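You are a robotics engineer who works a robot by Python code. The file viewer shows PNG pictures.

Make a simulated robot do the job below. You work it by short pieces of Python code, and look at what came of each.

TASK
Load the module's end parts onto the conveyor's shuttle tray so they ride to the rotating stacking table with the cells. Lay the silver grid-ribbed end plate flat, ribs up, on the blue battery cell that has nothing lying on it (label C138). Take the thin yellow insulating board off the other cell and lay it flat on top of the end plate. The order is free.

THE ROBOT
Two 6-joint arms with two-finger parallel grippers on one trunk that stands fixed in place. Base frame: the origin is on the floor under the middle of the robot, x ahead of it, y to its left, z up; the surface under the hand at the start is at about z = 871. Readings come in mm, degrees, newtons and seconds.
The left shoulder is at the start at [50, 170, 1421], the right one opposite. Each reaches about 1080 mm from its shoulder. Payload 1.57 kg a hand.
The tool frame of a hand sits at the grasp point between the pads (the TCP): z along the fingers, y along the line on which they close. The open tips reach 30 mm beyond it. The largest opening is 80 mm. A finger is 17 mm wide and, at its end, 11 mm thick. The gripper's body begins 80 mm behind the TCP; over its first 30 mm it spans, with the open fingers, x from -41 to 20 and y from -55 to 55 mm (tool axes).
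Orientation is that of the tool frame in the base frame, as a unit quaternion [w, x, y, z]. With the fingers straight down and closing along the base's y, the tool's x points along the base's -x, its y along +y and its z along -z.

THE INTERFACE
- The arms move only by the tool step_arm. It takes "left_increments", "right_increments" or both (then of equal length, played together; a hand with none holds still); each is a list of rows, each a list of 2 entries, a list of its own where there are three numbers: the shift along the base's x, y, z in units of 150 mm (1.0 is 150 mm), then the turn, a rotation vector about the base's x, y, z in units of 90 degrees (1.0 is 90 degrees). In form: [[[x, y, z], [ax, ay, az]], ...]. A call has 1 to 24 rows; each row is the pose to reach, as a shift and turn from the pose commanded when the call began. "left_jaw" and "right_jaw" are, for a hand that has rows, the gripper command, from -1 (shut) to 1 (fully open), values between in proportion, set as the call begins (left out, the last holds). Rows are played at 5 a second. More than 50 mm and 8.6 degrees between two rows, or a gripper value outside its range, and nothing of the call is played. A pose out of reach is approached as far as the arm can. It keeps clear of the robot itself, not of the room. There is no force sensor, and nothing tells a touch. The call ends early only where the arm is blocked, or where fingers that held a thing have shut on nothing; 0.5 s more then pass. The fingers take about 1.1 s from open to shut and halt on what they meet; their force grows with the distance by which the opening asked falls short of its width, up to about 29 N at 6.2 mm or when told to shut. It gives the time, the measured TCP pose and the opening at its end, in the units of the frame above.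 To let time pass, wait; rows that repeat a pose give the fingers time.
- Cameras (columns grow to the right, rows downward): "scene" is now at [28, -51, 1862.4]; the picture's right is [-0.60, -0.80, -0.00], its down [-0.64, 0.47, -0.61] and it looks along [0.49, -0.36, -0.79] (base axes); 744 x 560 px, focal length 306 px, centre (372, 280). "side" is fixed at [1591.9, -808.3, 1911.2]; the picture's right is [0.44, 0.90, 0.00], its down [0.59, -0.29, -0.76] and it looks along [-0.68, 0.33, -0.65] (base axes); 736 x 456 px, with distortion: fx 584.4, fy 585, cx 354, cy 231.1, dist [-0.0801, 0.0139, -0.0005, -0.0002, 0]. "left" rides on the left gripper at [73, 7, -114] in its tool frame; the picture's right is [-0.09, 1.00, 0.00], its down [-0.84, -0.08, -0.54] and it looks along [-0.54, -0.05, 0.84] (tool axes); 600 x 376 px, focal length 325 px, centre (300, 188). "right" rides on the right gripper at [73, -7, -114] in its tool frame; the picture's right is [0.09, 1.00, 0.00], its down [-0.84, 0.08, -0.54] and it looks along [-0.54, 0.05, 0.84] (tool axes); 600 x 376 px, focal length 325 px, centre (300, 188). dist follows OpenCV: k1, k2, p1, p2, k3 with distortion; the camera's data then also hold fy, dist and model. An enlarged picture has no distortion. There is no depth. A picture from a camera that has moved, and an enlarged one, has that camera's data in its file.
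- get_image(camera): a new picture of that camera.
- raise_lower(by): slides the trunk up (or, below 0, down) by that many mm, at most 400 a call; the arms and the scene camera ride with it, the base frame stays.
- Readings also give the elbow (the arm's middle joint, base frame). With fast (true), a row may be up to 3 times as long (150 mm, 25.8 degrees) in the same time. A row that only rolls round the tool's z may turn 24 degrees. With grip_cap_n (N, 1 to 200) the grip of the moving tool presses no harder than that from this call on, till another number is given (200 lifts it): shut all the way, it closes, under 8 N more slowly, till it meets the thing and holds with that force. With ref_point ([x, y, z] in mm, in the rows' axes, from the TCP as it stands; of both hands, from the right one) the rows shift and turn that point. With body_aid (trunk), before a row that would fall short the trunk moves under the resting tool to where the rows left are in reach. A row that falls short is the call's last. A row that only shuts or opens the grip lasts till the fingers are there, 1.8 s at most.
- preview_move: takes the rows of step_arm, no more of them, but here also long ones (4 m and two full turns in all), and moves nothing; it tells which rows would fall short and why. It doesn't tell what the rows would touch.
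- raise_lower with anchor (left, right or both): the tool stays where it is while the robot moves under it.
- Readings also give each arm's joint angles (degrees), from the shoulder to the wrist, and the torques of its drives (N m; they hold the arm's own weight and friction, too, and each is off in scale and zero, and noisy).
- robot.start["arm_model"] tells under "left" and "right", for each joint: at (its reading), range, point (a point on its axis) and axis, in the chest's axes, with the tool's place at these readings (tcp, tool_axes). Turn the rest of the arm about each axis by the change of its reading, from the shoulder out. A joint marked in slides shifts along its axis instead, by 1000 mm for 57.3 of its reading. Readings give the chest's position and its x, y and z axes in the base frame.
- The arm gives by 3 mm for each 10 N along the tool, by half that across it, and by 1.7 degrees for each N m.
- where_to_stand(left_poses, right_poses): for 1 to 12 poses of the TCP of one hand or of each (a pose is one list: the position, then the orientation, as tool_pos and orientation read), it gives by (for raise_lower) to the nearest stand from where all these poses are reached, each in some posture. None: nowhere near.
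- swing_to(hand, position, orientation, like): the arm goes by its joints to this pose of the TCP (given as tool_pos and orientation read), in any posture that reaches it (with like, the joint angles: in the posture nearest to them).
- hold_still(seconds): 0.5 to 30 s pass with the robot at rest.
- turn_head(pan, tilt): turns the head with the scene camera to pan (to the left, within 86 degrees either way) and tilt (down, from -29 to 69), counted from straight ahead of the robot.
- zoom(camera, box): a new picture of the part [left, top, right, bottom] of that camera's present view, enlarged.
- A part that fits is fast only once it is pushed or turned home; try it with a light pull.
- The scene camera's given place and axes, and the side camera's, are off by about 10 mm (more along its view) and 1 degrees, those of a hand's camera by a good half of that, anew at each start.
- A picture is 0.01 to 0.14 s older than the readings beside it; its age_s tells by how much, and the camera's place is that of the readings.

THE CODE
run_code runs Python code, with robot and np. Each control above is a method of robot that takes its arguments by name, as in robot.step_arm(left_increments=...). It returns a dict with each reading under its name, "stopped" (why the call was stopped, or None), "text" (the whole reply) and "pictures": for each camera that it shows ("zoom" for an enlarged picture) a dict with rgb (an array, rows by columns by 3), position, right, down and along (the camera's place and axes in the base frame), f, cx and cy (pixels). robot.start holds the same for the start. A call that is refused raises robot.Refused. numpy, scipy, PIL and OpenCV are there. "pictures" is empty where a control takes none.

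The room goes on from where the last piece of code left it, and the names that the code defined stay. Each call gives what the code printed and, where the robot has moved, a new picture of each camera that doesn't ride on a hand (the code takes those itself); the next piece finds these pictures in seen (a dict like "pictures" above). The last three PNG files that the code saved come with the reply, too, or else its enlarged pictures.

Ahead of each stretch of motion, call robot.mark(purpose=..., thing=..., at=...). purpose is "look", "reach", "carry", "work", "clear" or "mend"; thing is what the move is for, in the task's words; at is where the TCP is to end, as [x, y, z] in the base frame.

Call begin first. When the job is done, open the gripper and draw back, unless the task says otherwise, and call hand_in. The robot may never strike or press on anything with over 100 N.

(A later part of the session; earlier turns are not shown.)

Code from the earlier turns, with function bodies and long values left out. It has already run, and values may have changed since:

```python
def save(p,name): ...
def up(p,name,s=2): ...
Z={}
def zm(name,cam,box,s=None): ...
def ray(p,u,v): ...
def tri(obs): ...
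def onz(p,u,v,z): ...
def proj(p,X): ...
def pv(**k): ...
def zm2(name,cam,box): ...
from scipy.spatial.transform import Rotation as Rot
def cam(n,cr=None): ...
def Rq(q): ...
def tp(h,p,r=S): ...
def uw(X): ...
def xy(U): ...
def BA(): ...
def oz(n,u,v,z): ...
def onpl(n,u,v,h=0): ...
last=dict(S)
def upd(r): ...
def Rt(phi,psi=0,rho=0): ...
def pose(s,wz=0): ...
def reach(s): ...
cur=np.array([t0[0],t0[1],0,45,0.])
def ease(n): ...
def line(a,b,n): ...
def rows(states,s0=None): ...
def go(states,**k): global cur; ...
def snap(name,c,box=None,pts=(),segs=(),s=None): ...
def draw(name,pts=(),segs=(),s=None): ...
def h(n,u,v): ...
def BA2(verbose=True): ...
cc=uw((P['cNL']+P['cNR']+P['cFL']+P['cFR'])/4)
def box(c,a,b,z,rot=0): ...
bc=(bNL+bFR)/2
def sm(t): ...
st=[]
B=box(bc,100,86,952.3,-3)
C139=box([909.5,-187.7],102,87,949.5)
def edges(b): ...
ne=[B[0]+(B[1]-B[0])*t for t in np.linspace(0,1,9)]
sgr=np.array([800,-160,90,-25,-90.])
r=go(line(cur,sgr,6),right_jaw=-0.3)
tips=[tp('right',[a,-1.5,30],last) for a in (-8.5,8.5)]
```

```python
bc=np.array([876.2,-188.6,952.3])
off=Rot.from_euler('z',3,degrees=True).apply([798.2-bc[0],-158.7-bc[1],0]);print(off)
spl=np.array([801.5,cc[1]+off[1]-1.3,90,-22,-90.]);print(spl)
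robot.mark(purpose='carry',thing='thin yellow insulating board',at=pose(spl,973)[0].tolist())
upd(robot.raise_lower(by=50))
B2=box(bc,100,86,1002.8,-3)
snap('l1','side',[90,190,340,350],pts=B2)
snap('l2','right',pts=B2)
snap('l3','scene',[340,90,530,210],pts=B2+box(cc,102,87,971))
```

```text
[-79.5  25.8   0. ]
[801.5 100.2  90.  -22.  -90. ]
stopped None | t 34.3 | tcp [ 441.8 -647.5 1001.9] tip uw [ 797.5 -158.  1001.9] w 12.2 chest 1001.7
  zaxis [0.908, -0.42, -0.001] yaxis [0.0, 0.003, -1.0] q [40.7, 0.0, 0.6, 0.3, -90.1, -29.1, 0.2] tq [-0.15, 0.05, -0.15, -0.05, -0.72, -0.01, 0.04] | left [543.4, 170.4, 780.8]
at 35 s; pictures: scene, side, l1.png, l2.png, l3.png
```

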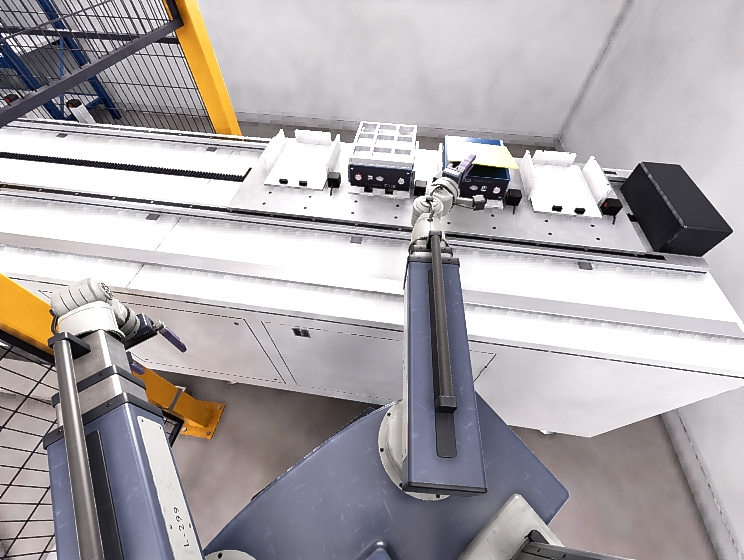

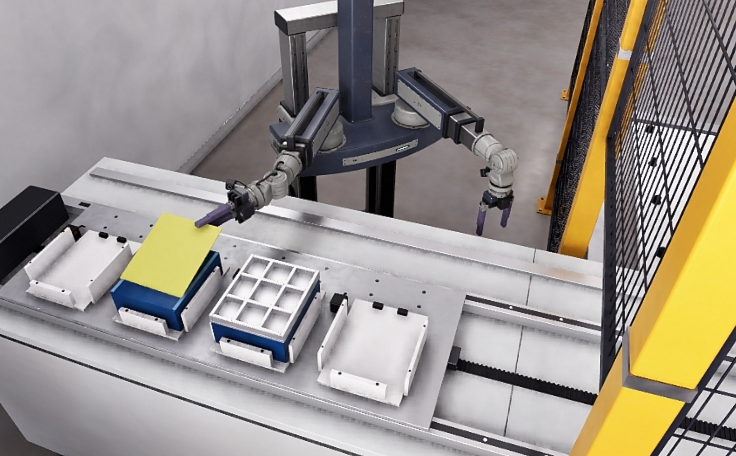

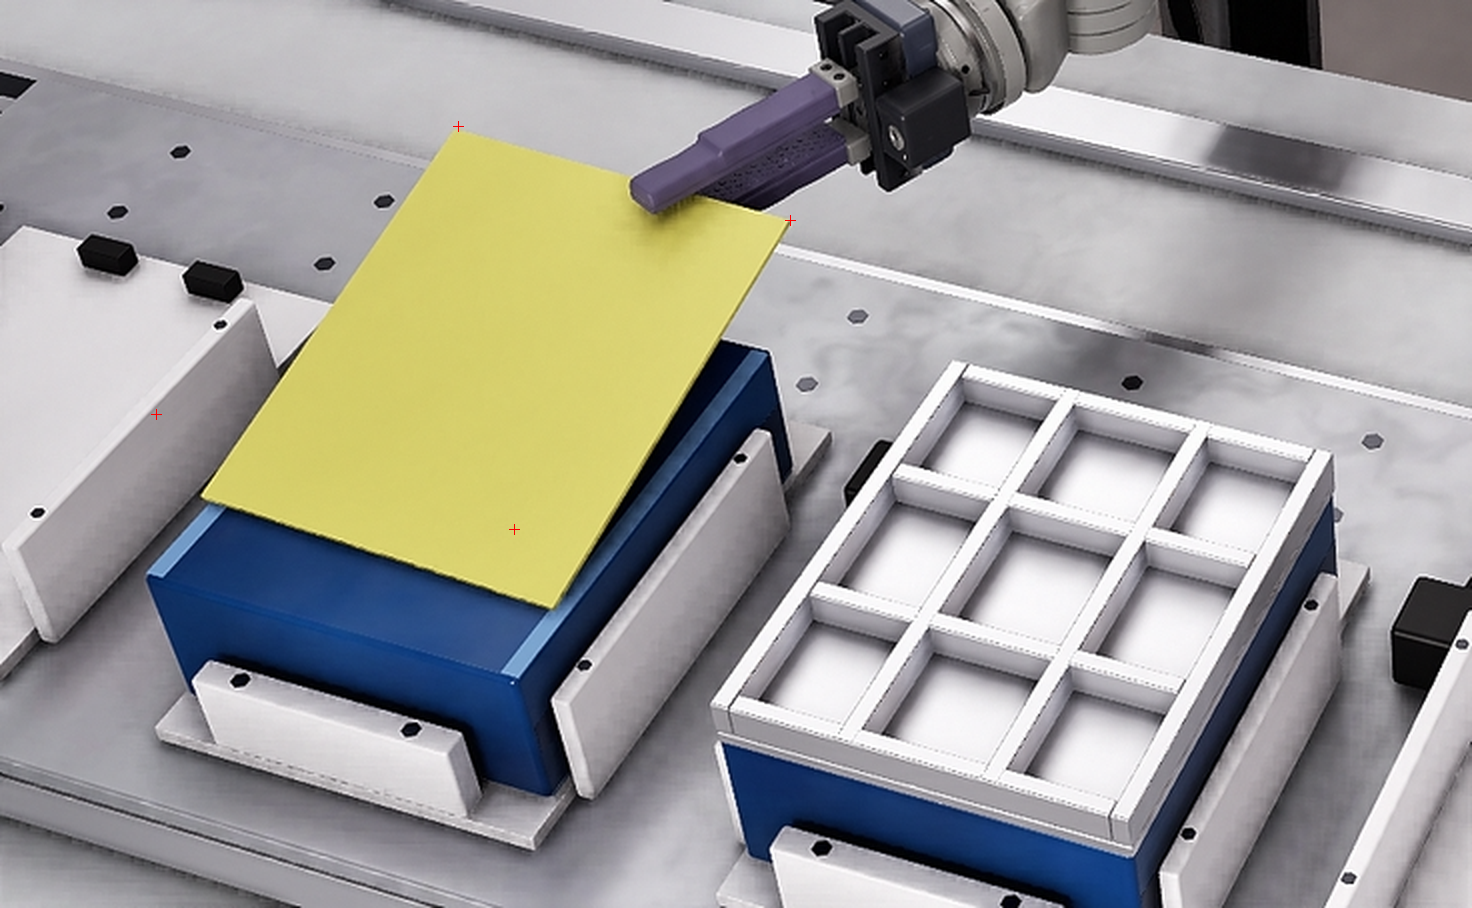

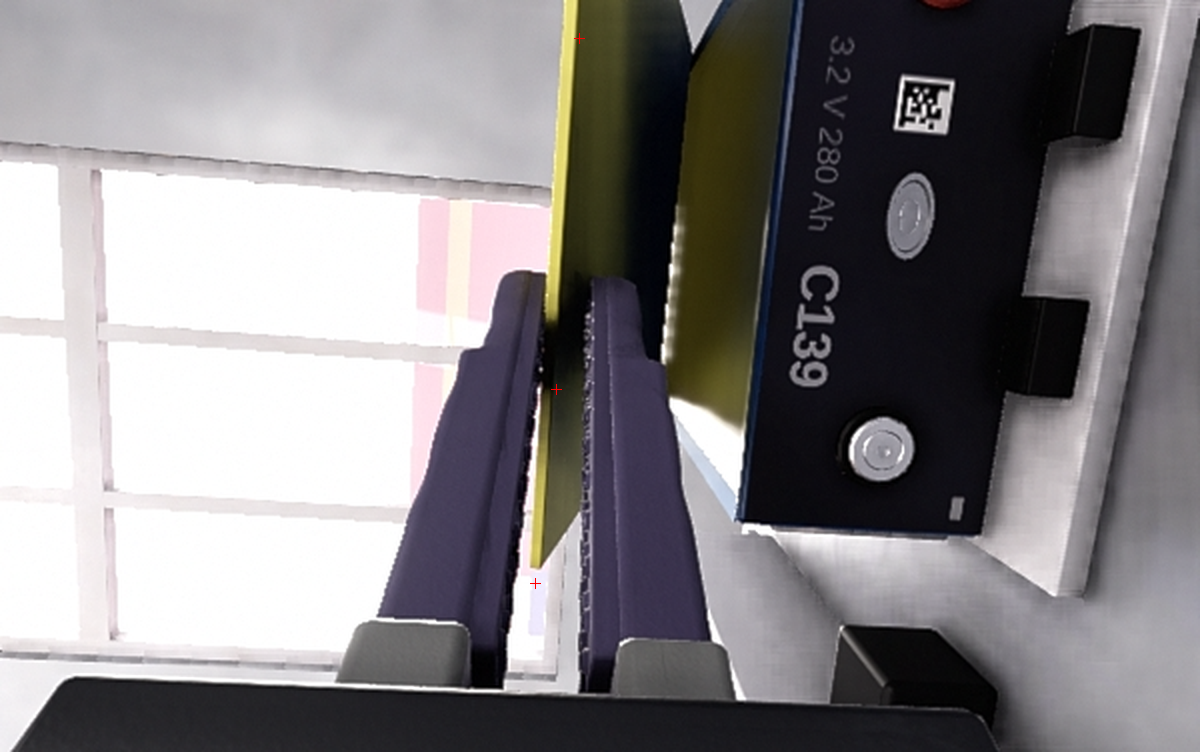

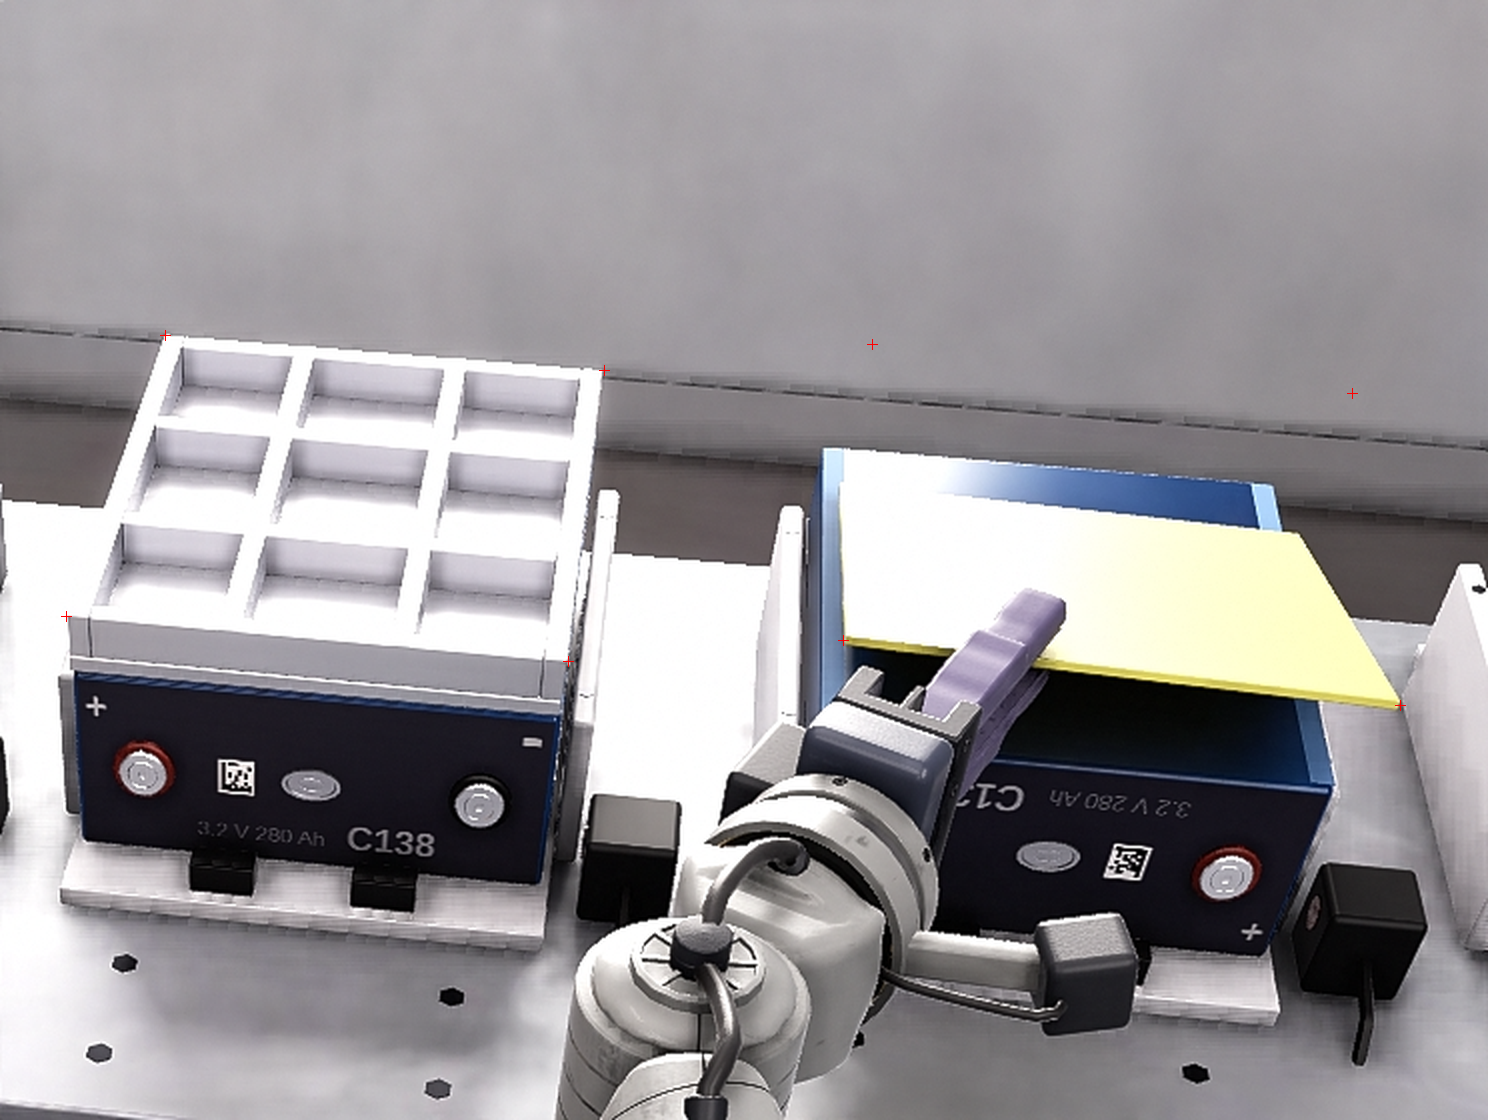

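```python
import time
for i in range(3):
    r=robot.get_image(camera='right');print(r['text']);print({k:v for k,v in r.items() if k not in('pictures','text')});time.sleep(.3)
snap('m1','right',[220,100,350,230])
snap('m2','side',[130,190,260,290])
```

```text
taken
{'stopped': None, 'taken': ''}
taken
{'stopped': None, 'taken': ''}
taken
{'stopped': None, 'taken': ''}
at 35 s; pictures: m1.png, m2.png
```

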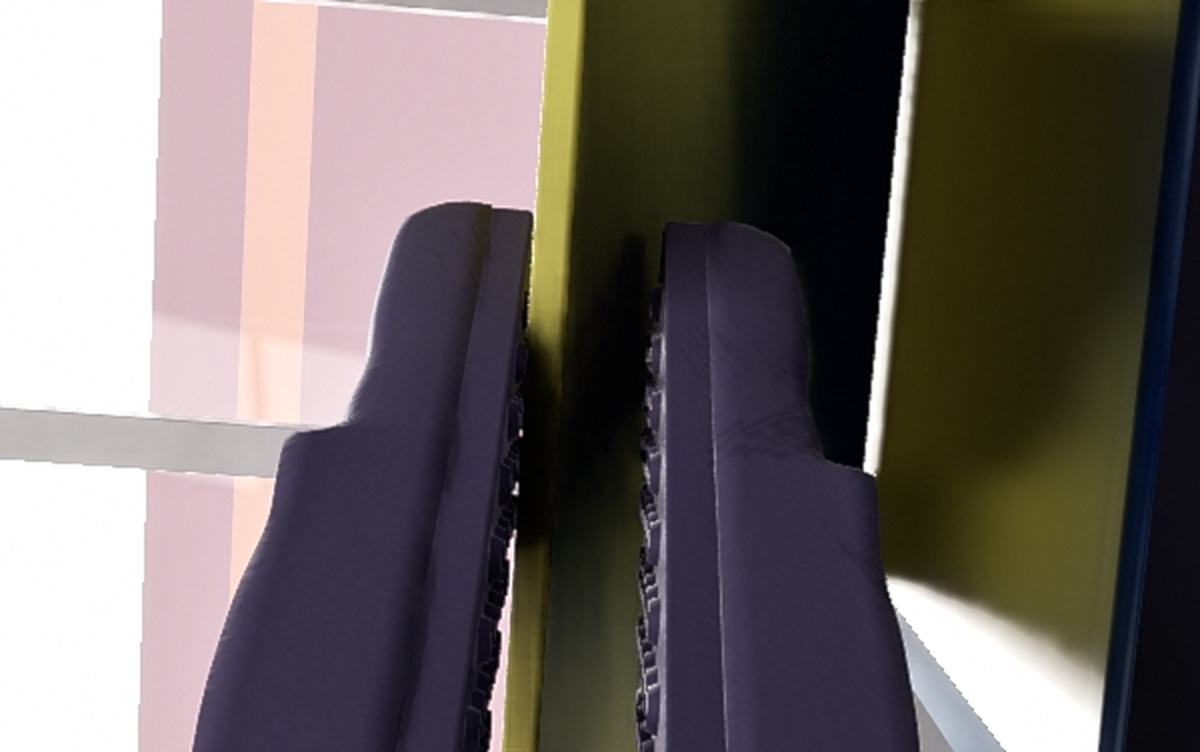

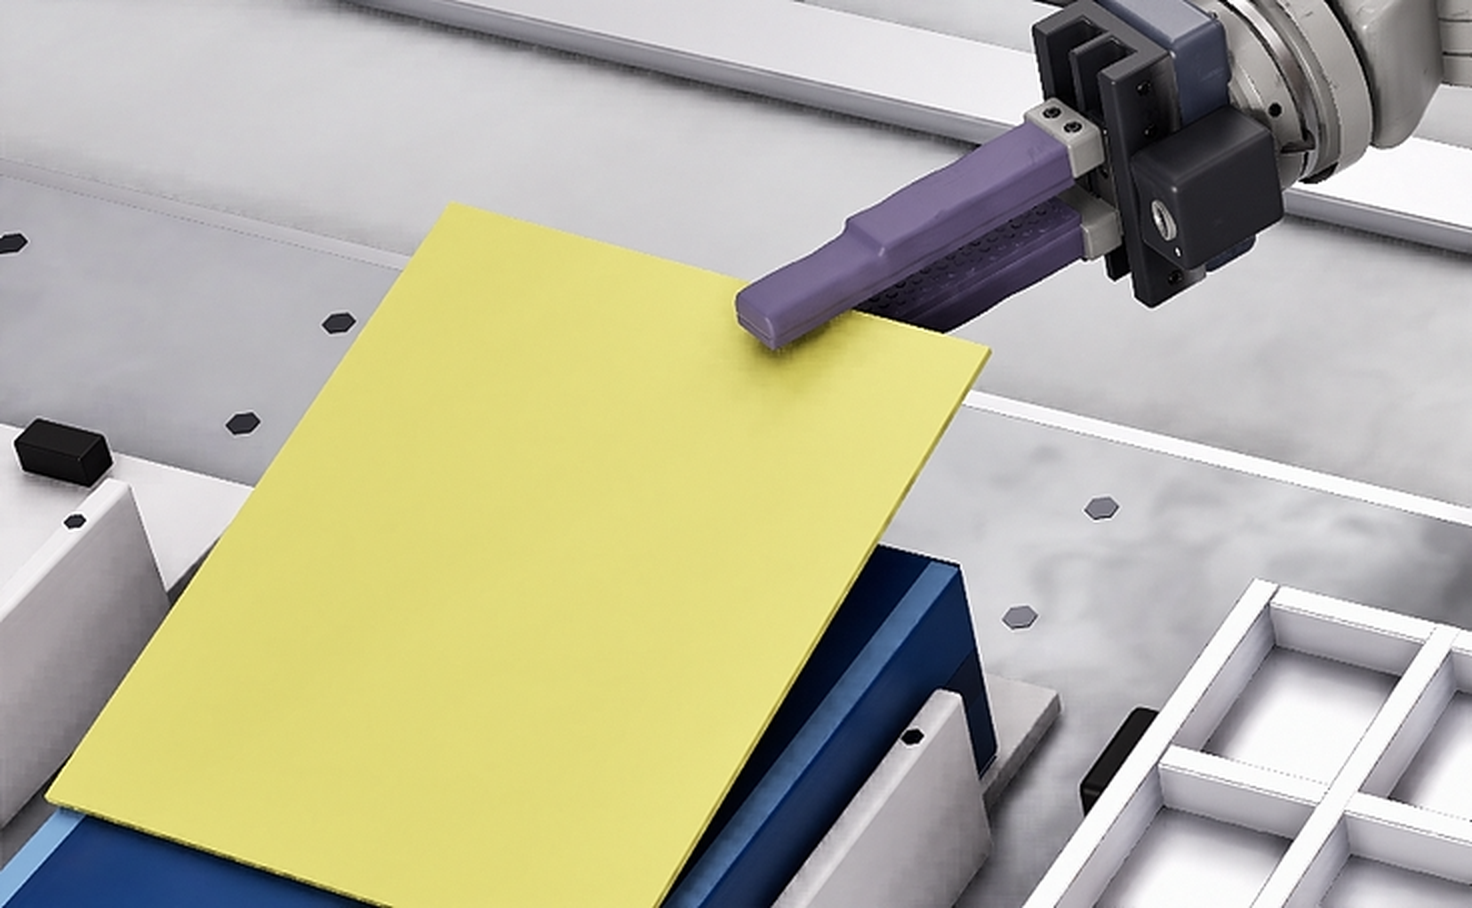

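```python
def tri2(o):
    Zs=dict(Z); Z.update({n:cam(n) for n,_,_ in o}); X,e=tri(o); Z.update(Zs); return X,e
Q=[]
for a,b in (((790,220),(846,637)),((553,606),(839,484)),((201,496),(1298,533)),((459,130),(1400,705))):
    X,e=tri2([h('l1',*a),h('l3',*b)]);Q.append(X);print(uw(X),e)
Q=np.array(Q);c=Q.mean(0);nb=np.linalg.svd(Q-c)[2][2];nb*=np.sign(nb[2]);print('tilt',np.degrees(np.arccos(nb[2])))
Rn=Rq(last['right_orientation']);tn=np.array(last['right_tool_pos'])
def ontool(n,u,v,ax,val):
    o,d=ray(cam(n),u+.5,v+.5);o=Rn.T@(o-tn);d=Rn.T@d;return o+d*(val-o[ax])/d[ax]
a=ontool(*h('m1',532,211),2,30);b=ontool(*h('m1',667,223),2,30);print(a,b,b[1]-a[1])
print('k2',ontool(*h('k2',560,275),2,30),ontool(*h('k2',576,276),2,30))
print('l2',ontool(*h('l2',545,273),2,30),ontool(*h('l2',594,277),2,30))
for sx in (-8.5,8.5): print('lower tip below top face',(tp('right',[sx,b[1],30],last)-c)@nb, uw(tp('right',[sx,b[1],30],last)))
print([Rn.T@(q-tn) for q in Q])
```

```text
[ 781.5  -97.7 1003.9] [0.1, 0.1]
[ 973.6 -105.9  953.5] [0.5, 0.5]
[ 966.8 -277.4  952.8] [0.4, 0.4]
[ 772.8 -268.9 1002.4] [0.4, 0.4]
tilt 14.508707810152625
[10.5 -3.3 30. ] [10.4  7.5 30. ] 10.81043226678488
k2 [10.4 47.3 30. ] [10.5 51.  30. ]
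l2 [10.4 -3.5 30. ] [10.4  7.8 30. ]
lower tip below top face -3.0981072050286893 [ 801.1 -150.3  994.4]
lower tip below top face -4.6655594079078515 [ 793.9 -165.7  994.3]
[array([-48.1,  -1.8,  -9.8]), array([-121. ,   48.6,  168. ]), array([ 37.4,  48.7, 233.8]), array([111. ,  -0.9,  54.1])]
at 35 s; pictures: none, as the robot has not moved
```

```python
robot.mark(purpose='mend',thing='thin yellow insulating board',at=last['right_tool_pos'])
r=go([cur],right_jaw=-1);print(r['text'])
snap('n1','side',[90,190,340,350],pts=B2)
snap('n2','right')
```

```text
rows 1 max step [0 0] reach 419 419
stopped None | t 34.9 | tcp [ 440.8 -649.7 1000.9] tip uw [ 798.4 -160.3 1000.8] w 2.5 chest 1001.7
  zaxis [0.908, -0.418, -0.003] yaxis [-0.003, 0.0, -1.0] q [40.7, 0.0, 0.6, 0.3, -89.7, -29.1, -0.2] tq [0.1, 0.04, -0.15, -0.23, -0.74, -0.02, -0.04] | left [543.4, 170.3, 780.8]
clock: 34.9
left_tool_pos: [543.4, 170.3, 780.8]
left_orientation: [0.0, 0.0, 1.0, 0.001]
left_width: 79.8
left_joint angles: [0.0, 0.0, 1.9, 3.4, 0.0, -90.0, 0.0]
left_joint torques: [-0.04, 0.01, -0.41, -0.14, 0.01, -0.02, 0.02]
left_elbow: [445.8, 168.9, 1003.1]
right_tool_pos: [440.8, -649.7, 1000.9]
right_orientation: [0.124, -0.125, 0.697, -0.695]
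right_width: 2.5
right_joint angles: [40.7, 0.0, 0.6, 0.3, -89.7, -29.1, -0.2]
right_joint torques: [0.1, 0.04, -0.15, -0.23, -0.74, -0.02, -0.04]
right_elbow: [290.6, -377.7, 1001.1]
right joints allow a turn about the tool's z of: [170.0, -170.0]
trunk travel left (down, up): [-507.0, 463.0]
chest position: [1.8, 0.6, 1001.7]
chest axes: [[1.0, 0.0, -0.0001], [0.0, 1.0, 0.0005], [0.0001, -0.0005, 1.0]]
head pan, tilt: [-36.7, 52.6]
at 35 s; pictures: scene, side, n1.png, n2.png
```

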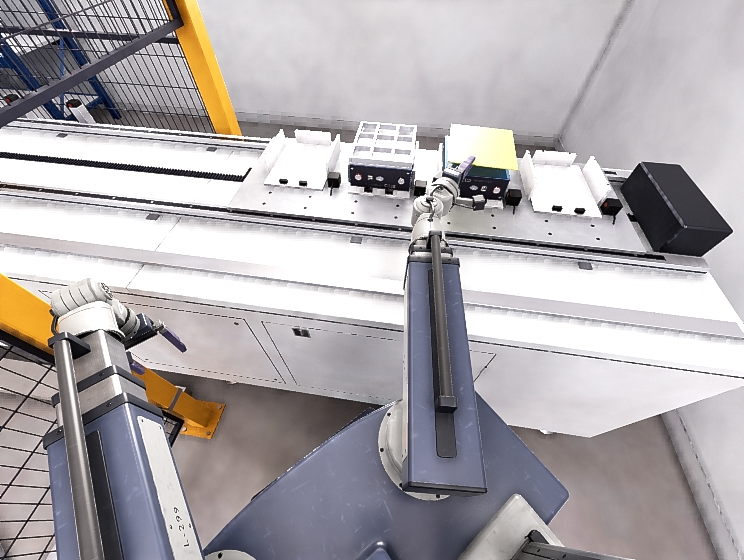

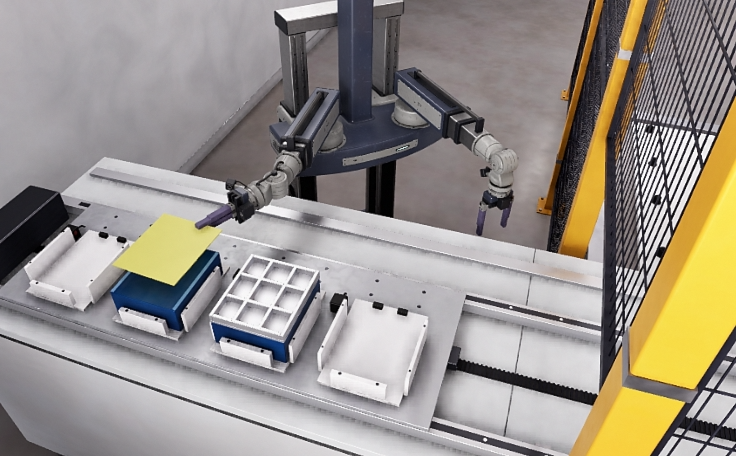

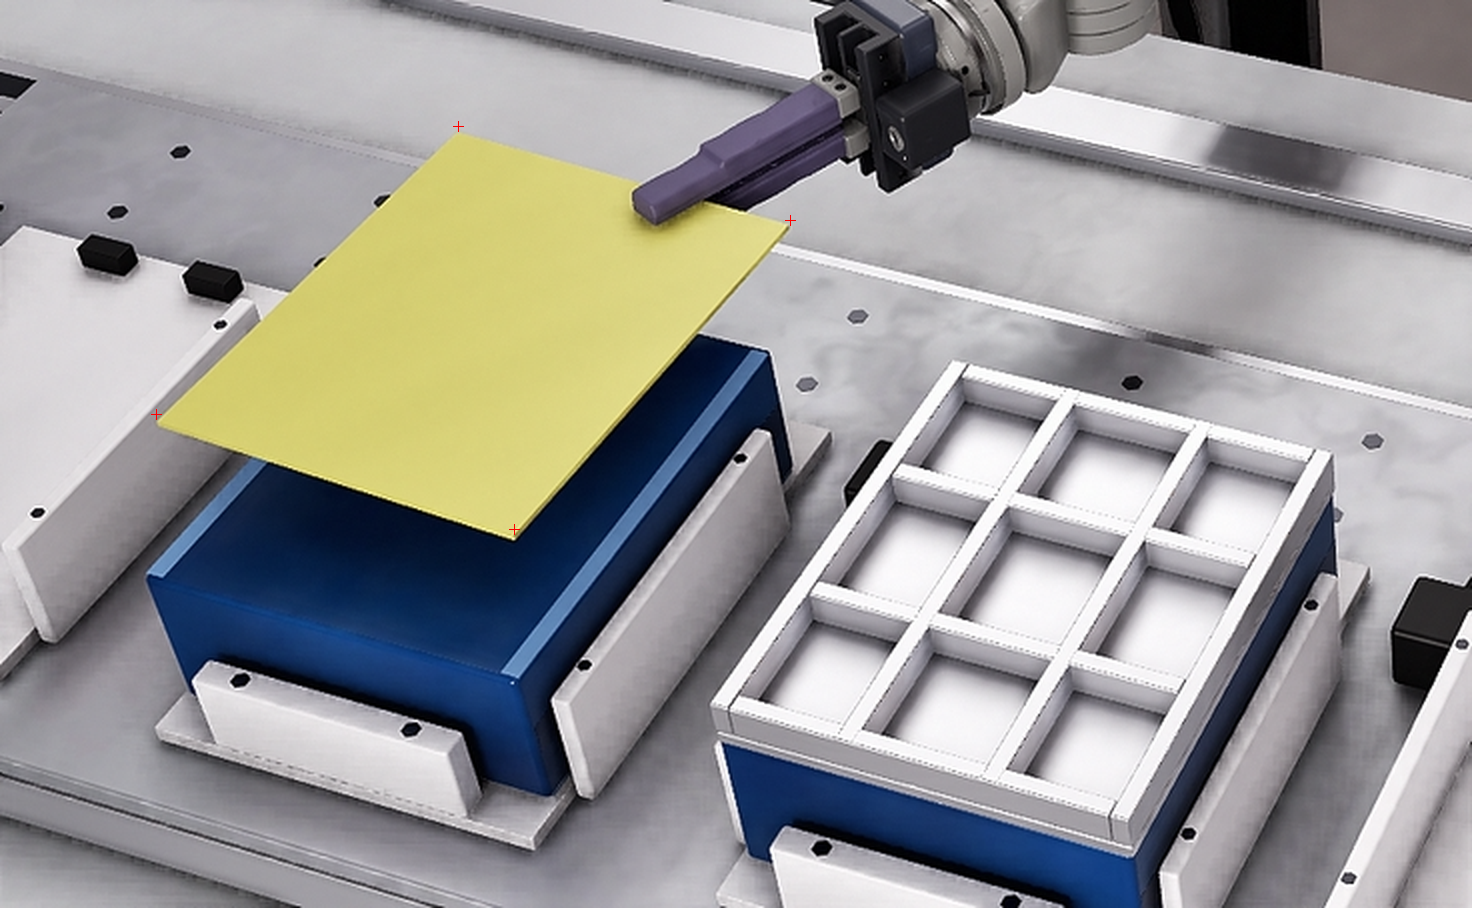

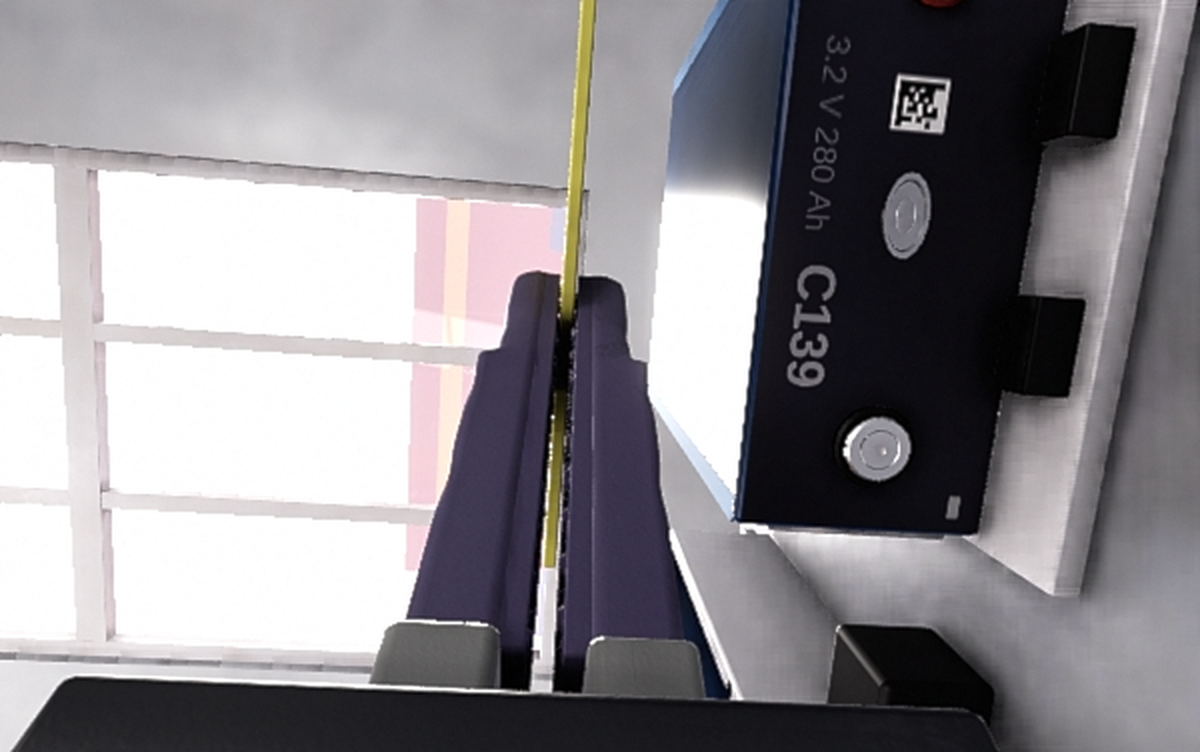

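```python
r=upd(robot.hold_still(seconds=1.0))
def mj(a,b,n):
    a=np.array(a,float);b=np.array(b,float);t=np.arange(1,n+1)/n;return [a+(b-a)*e for e in 10*t**3-15*t**4+6*t**5]
if last['right_width']<3.2:
    robot.mark(purpose='carry',thing='thin yellow insulating board',at=pose(spl,973)[0].tolist())
    go(mj(cur,spl,17))
B3=box([879.5,cc[1]],100,86,1002)
snap('o1','side',[180,220,380,370],pts=B3+box(cc,102,87,971))
snap('o2','scene',[320,90,460,200],pts=B3+box(cc,102,87,971))
snap('o3','right')
```

```text
stopped None | t 35.9 | tcp [ 440.7 -649.7 1000.6] tip uw [ 798.3 -160.3 1000.4] w 2.3 chest 1001.7
  zaxis [0.908, -0.418, -0.006] yaxis [-0.005, 0.002, -1.0] q [40.7, 0.0, 0.6, 0.3, -89.5, -29.1, -0.3] tq [0.0, 0.04, -0.06, -0.23, -0.82, 0.01, 0.0] | left [543.5, 170.3, 780.8]
rows 17 max step [28.5  0.3] reach 419 499
stopped None | t 40.1 | tcp [ 626.5 -467.1 1000.6] tip uw [ 801.   101.3 1000.6] w 2.3 chest 1001.7
  zaxis [0.925, -0.38, -0.001] yaxis [-0.002, -0.002, -1.0] q [10.8, 0.0, 3.0, 2.7, -89.9, -56.3, -0.1] tq [0.37, 0.03, 0.09, 0.22, -1.42, 0.03, 0.03] | left [543.7, 170.5, 780.7]
at 40 s; pictures: scene, side, o1.png, o2.png, o3.png
```

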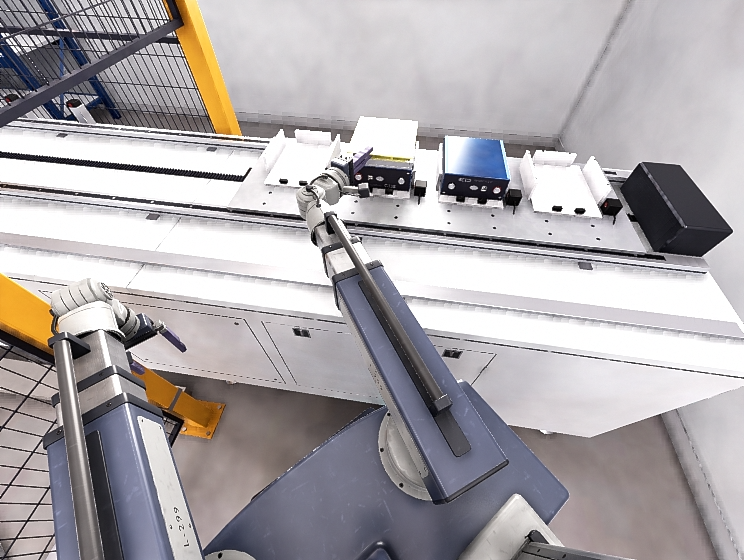

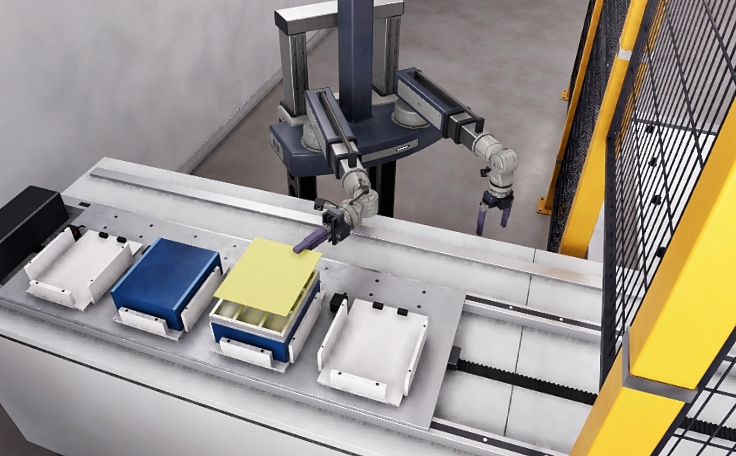

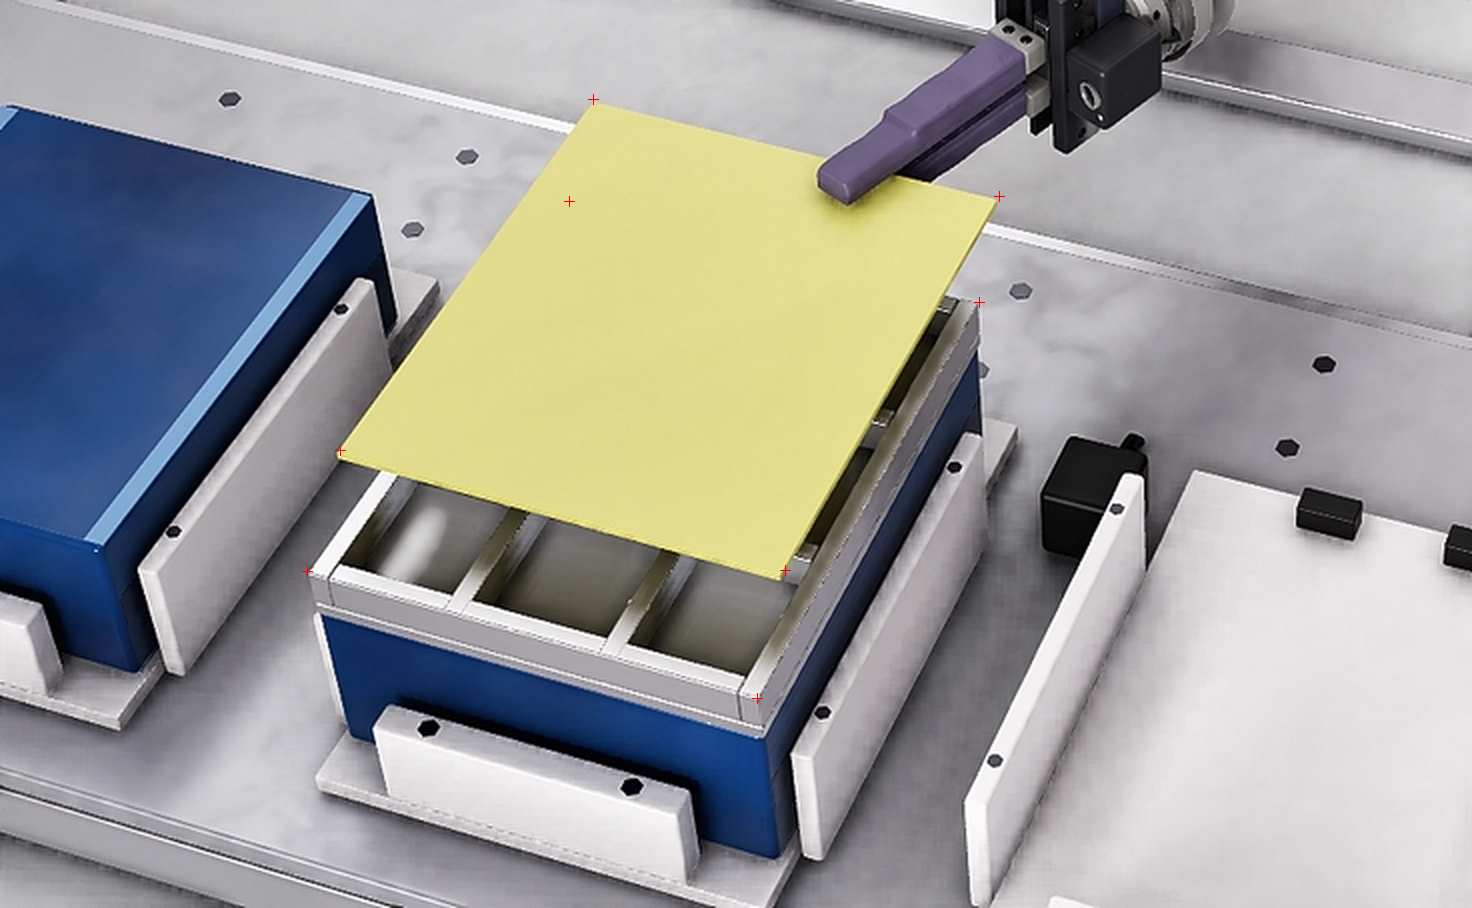

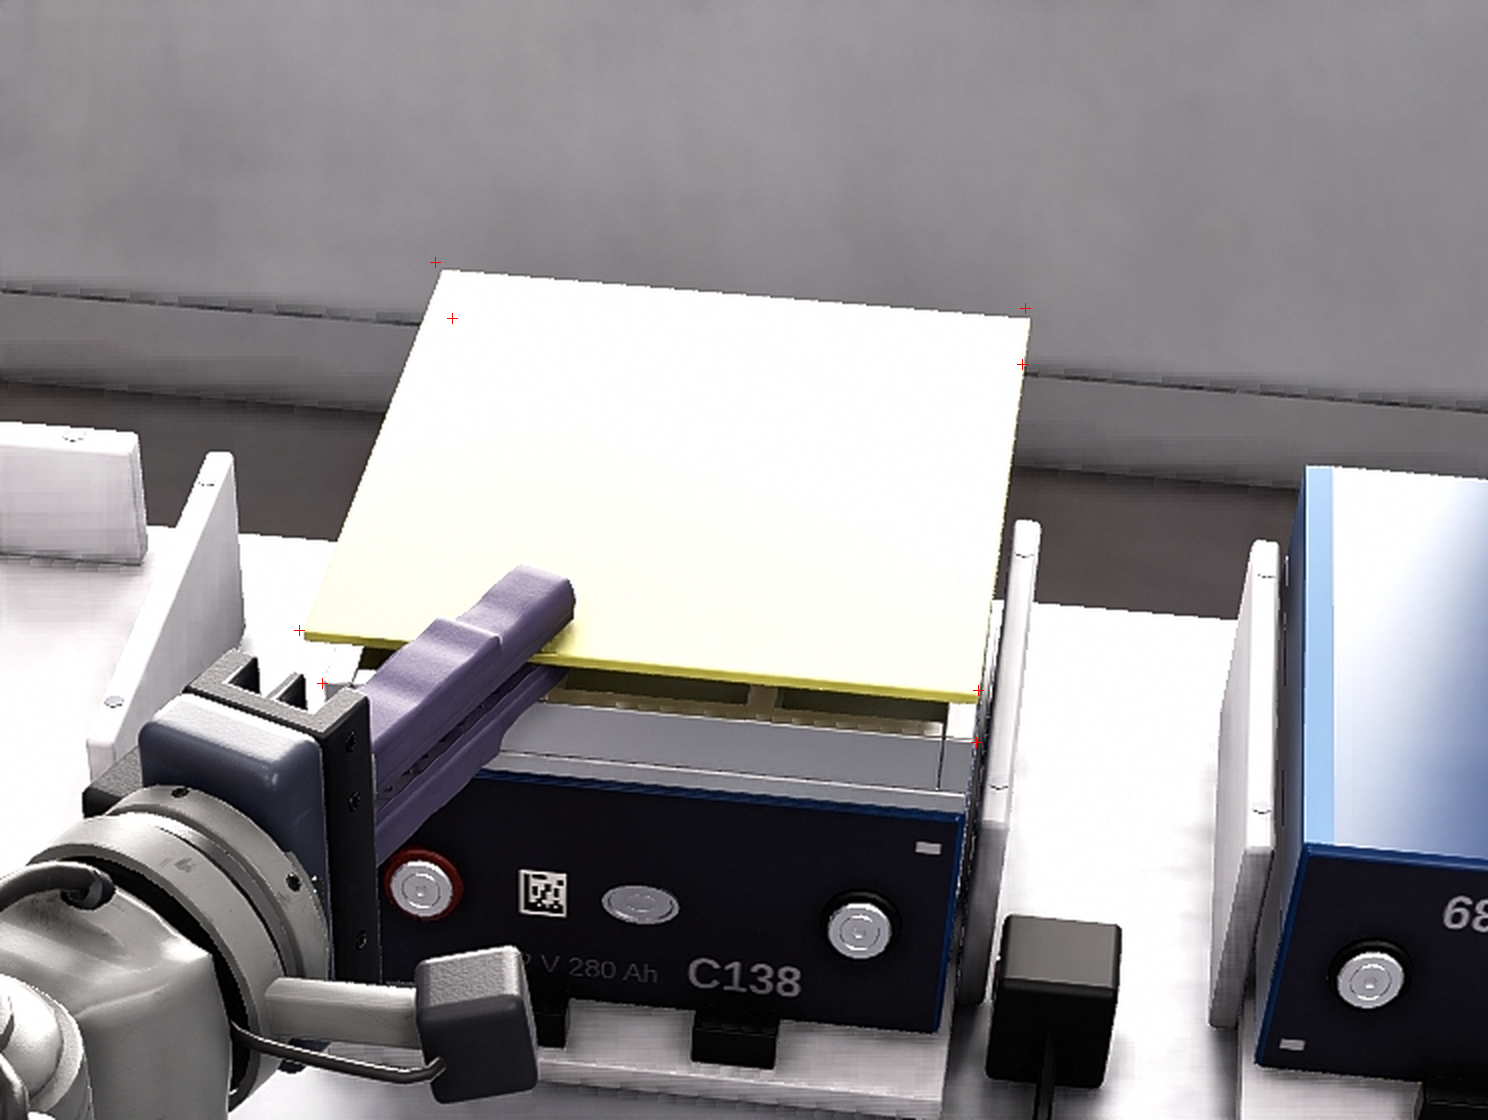

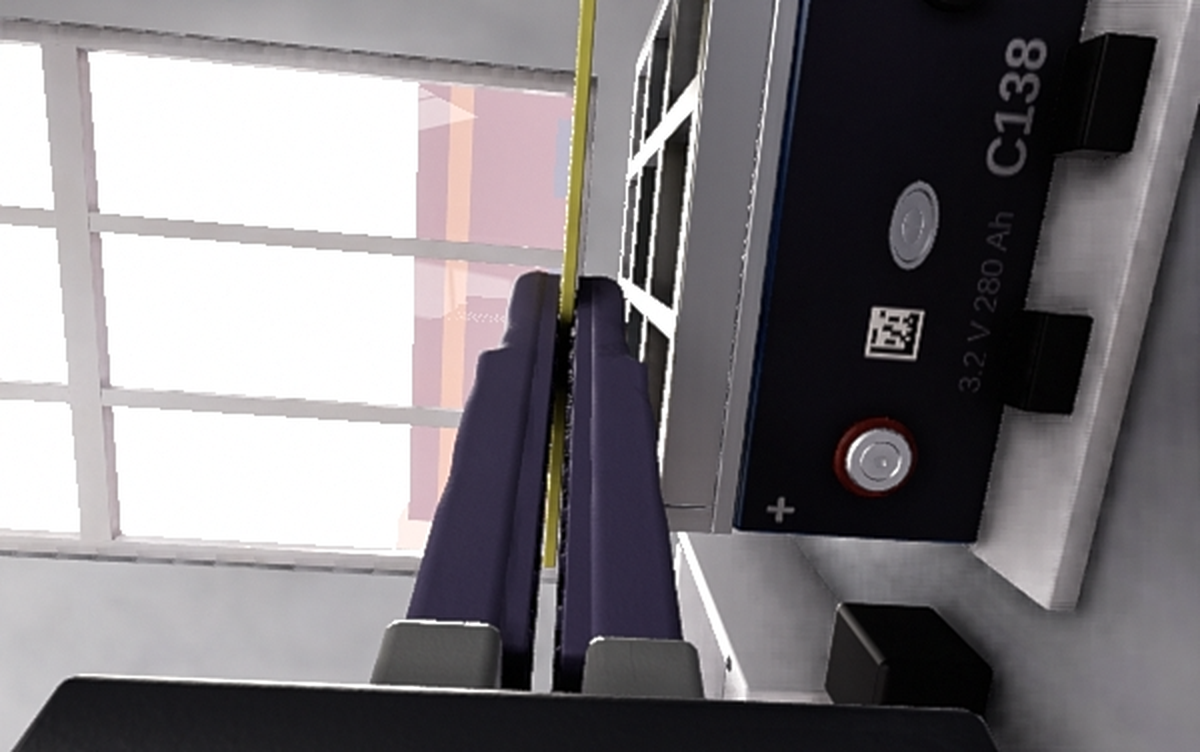

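```python
upd(robot.raise_lower(by=-28.5))
snap('p1','side',[190,235,350,365],pts=box(cc,102,87,971))
snap('p2','scene',[320,90,460,200])
snap('p3','right')
```

```text
stopped None | t 41.1 | tcp [ 624.6 -466.4  974.2] tip uw [799.2 100.5 974.3] w 2.3 chest 972.5
  zaxis [0.926, -0.378, 0.003] yaxis [0.003, -0.0, -1.0] q [10.9, 0.0, 3.0, 2.7, -90.2, -56.3, 0.1] tq [-0.46, 0.03, -1.45, -1.22, -0.59, -0.14, -0.02] | left [542.4, 170.2, 754.4]
at 41 s; pictures: scene, side, p1.png, p2.png, p3.png
```

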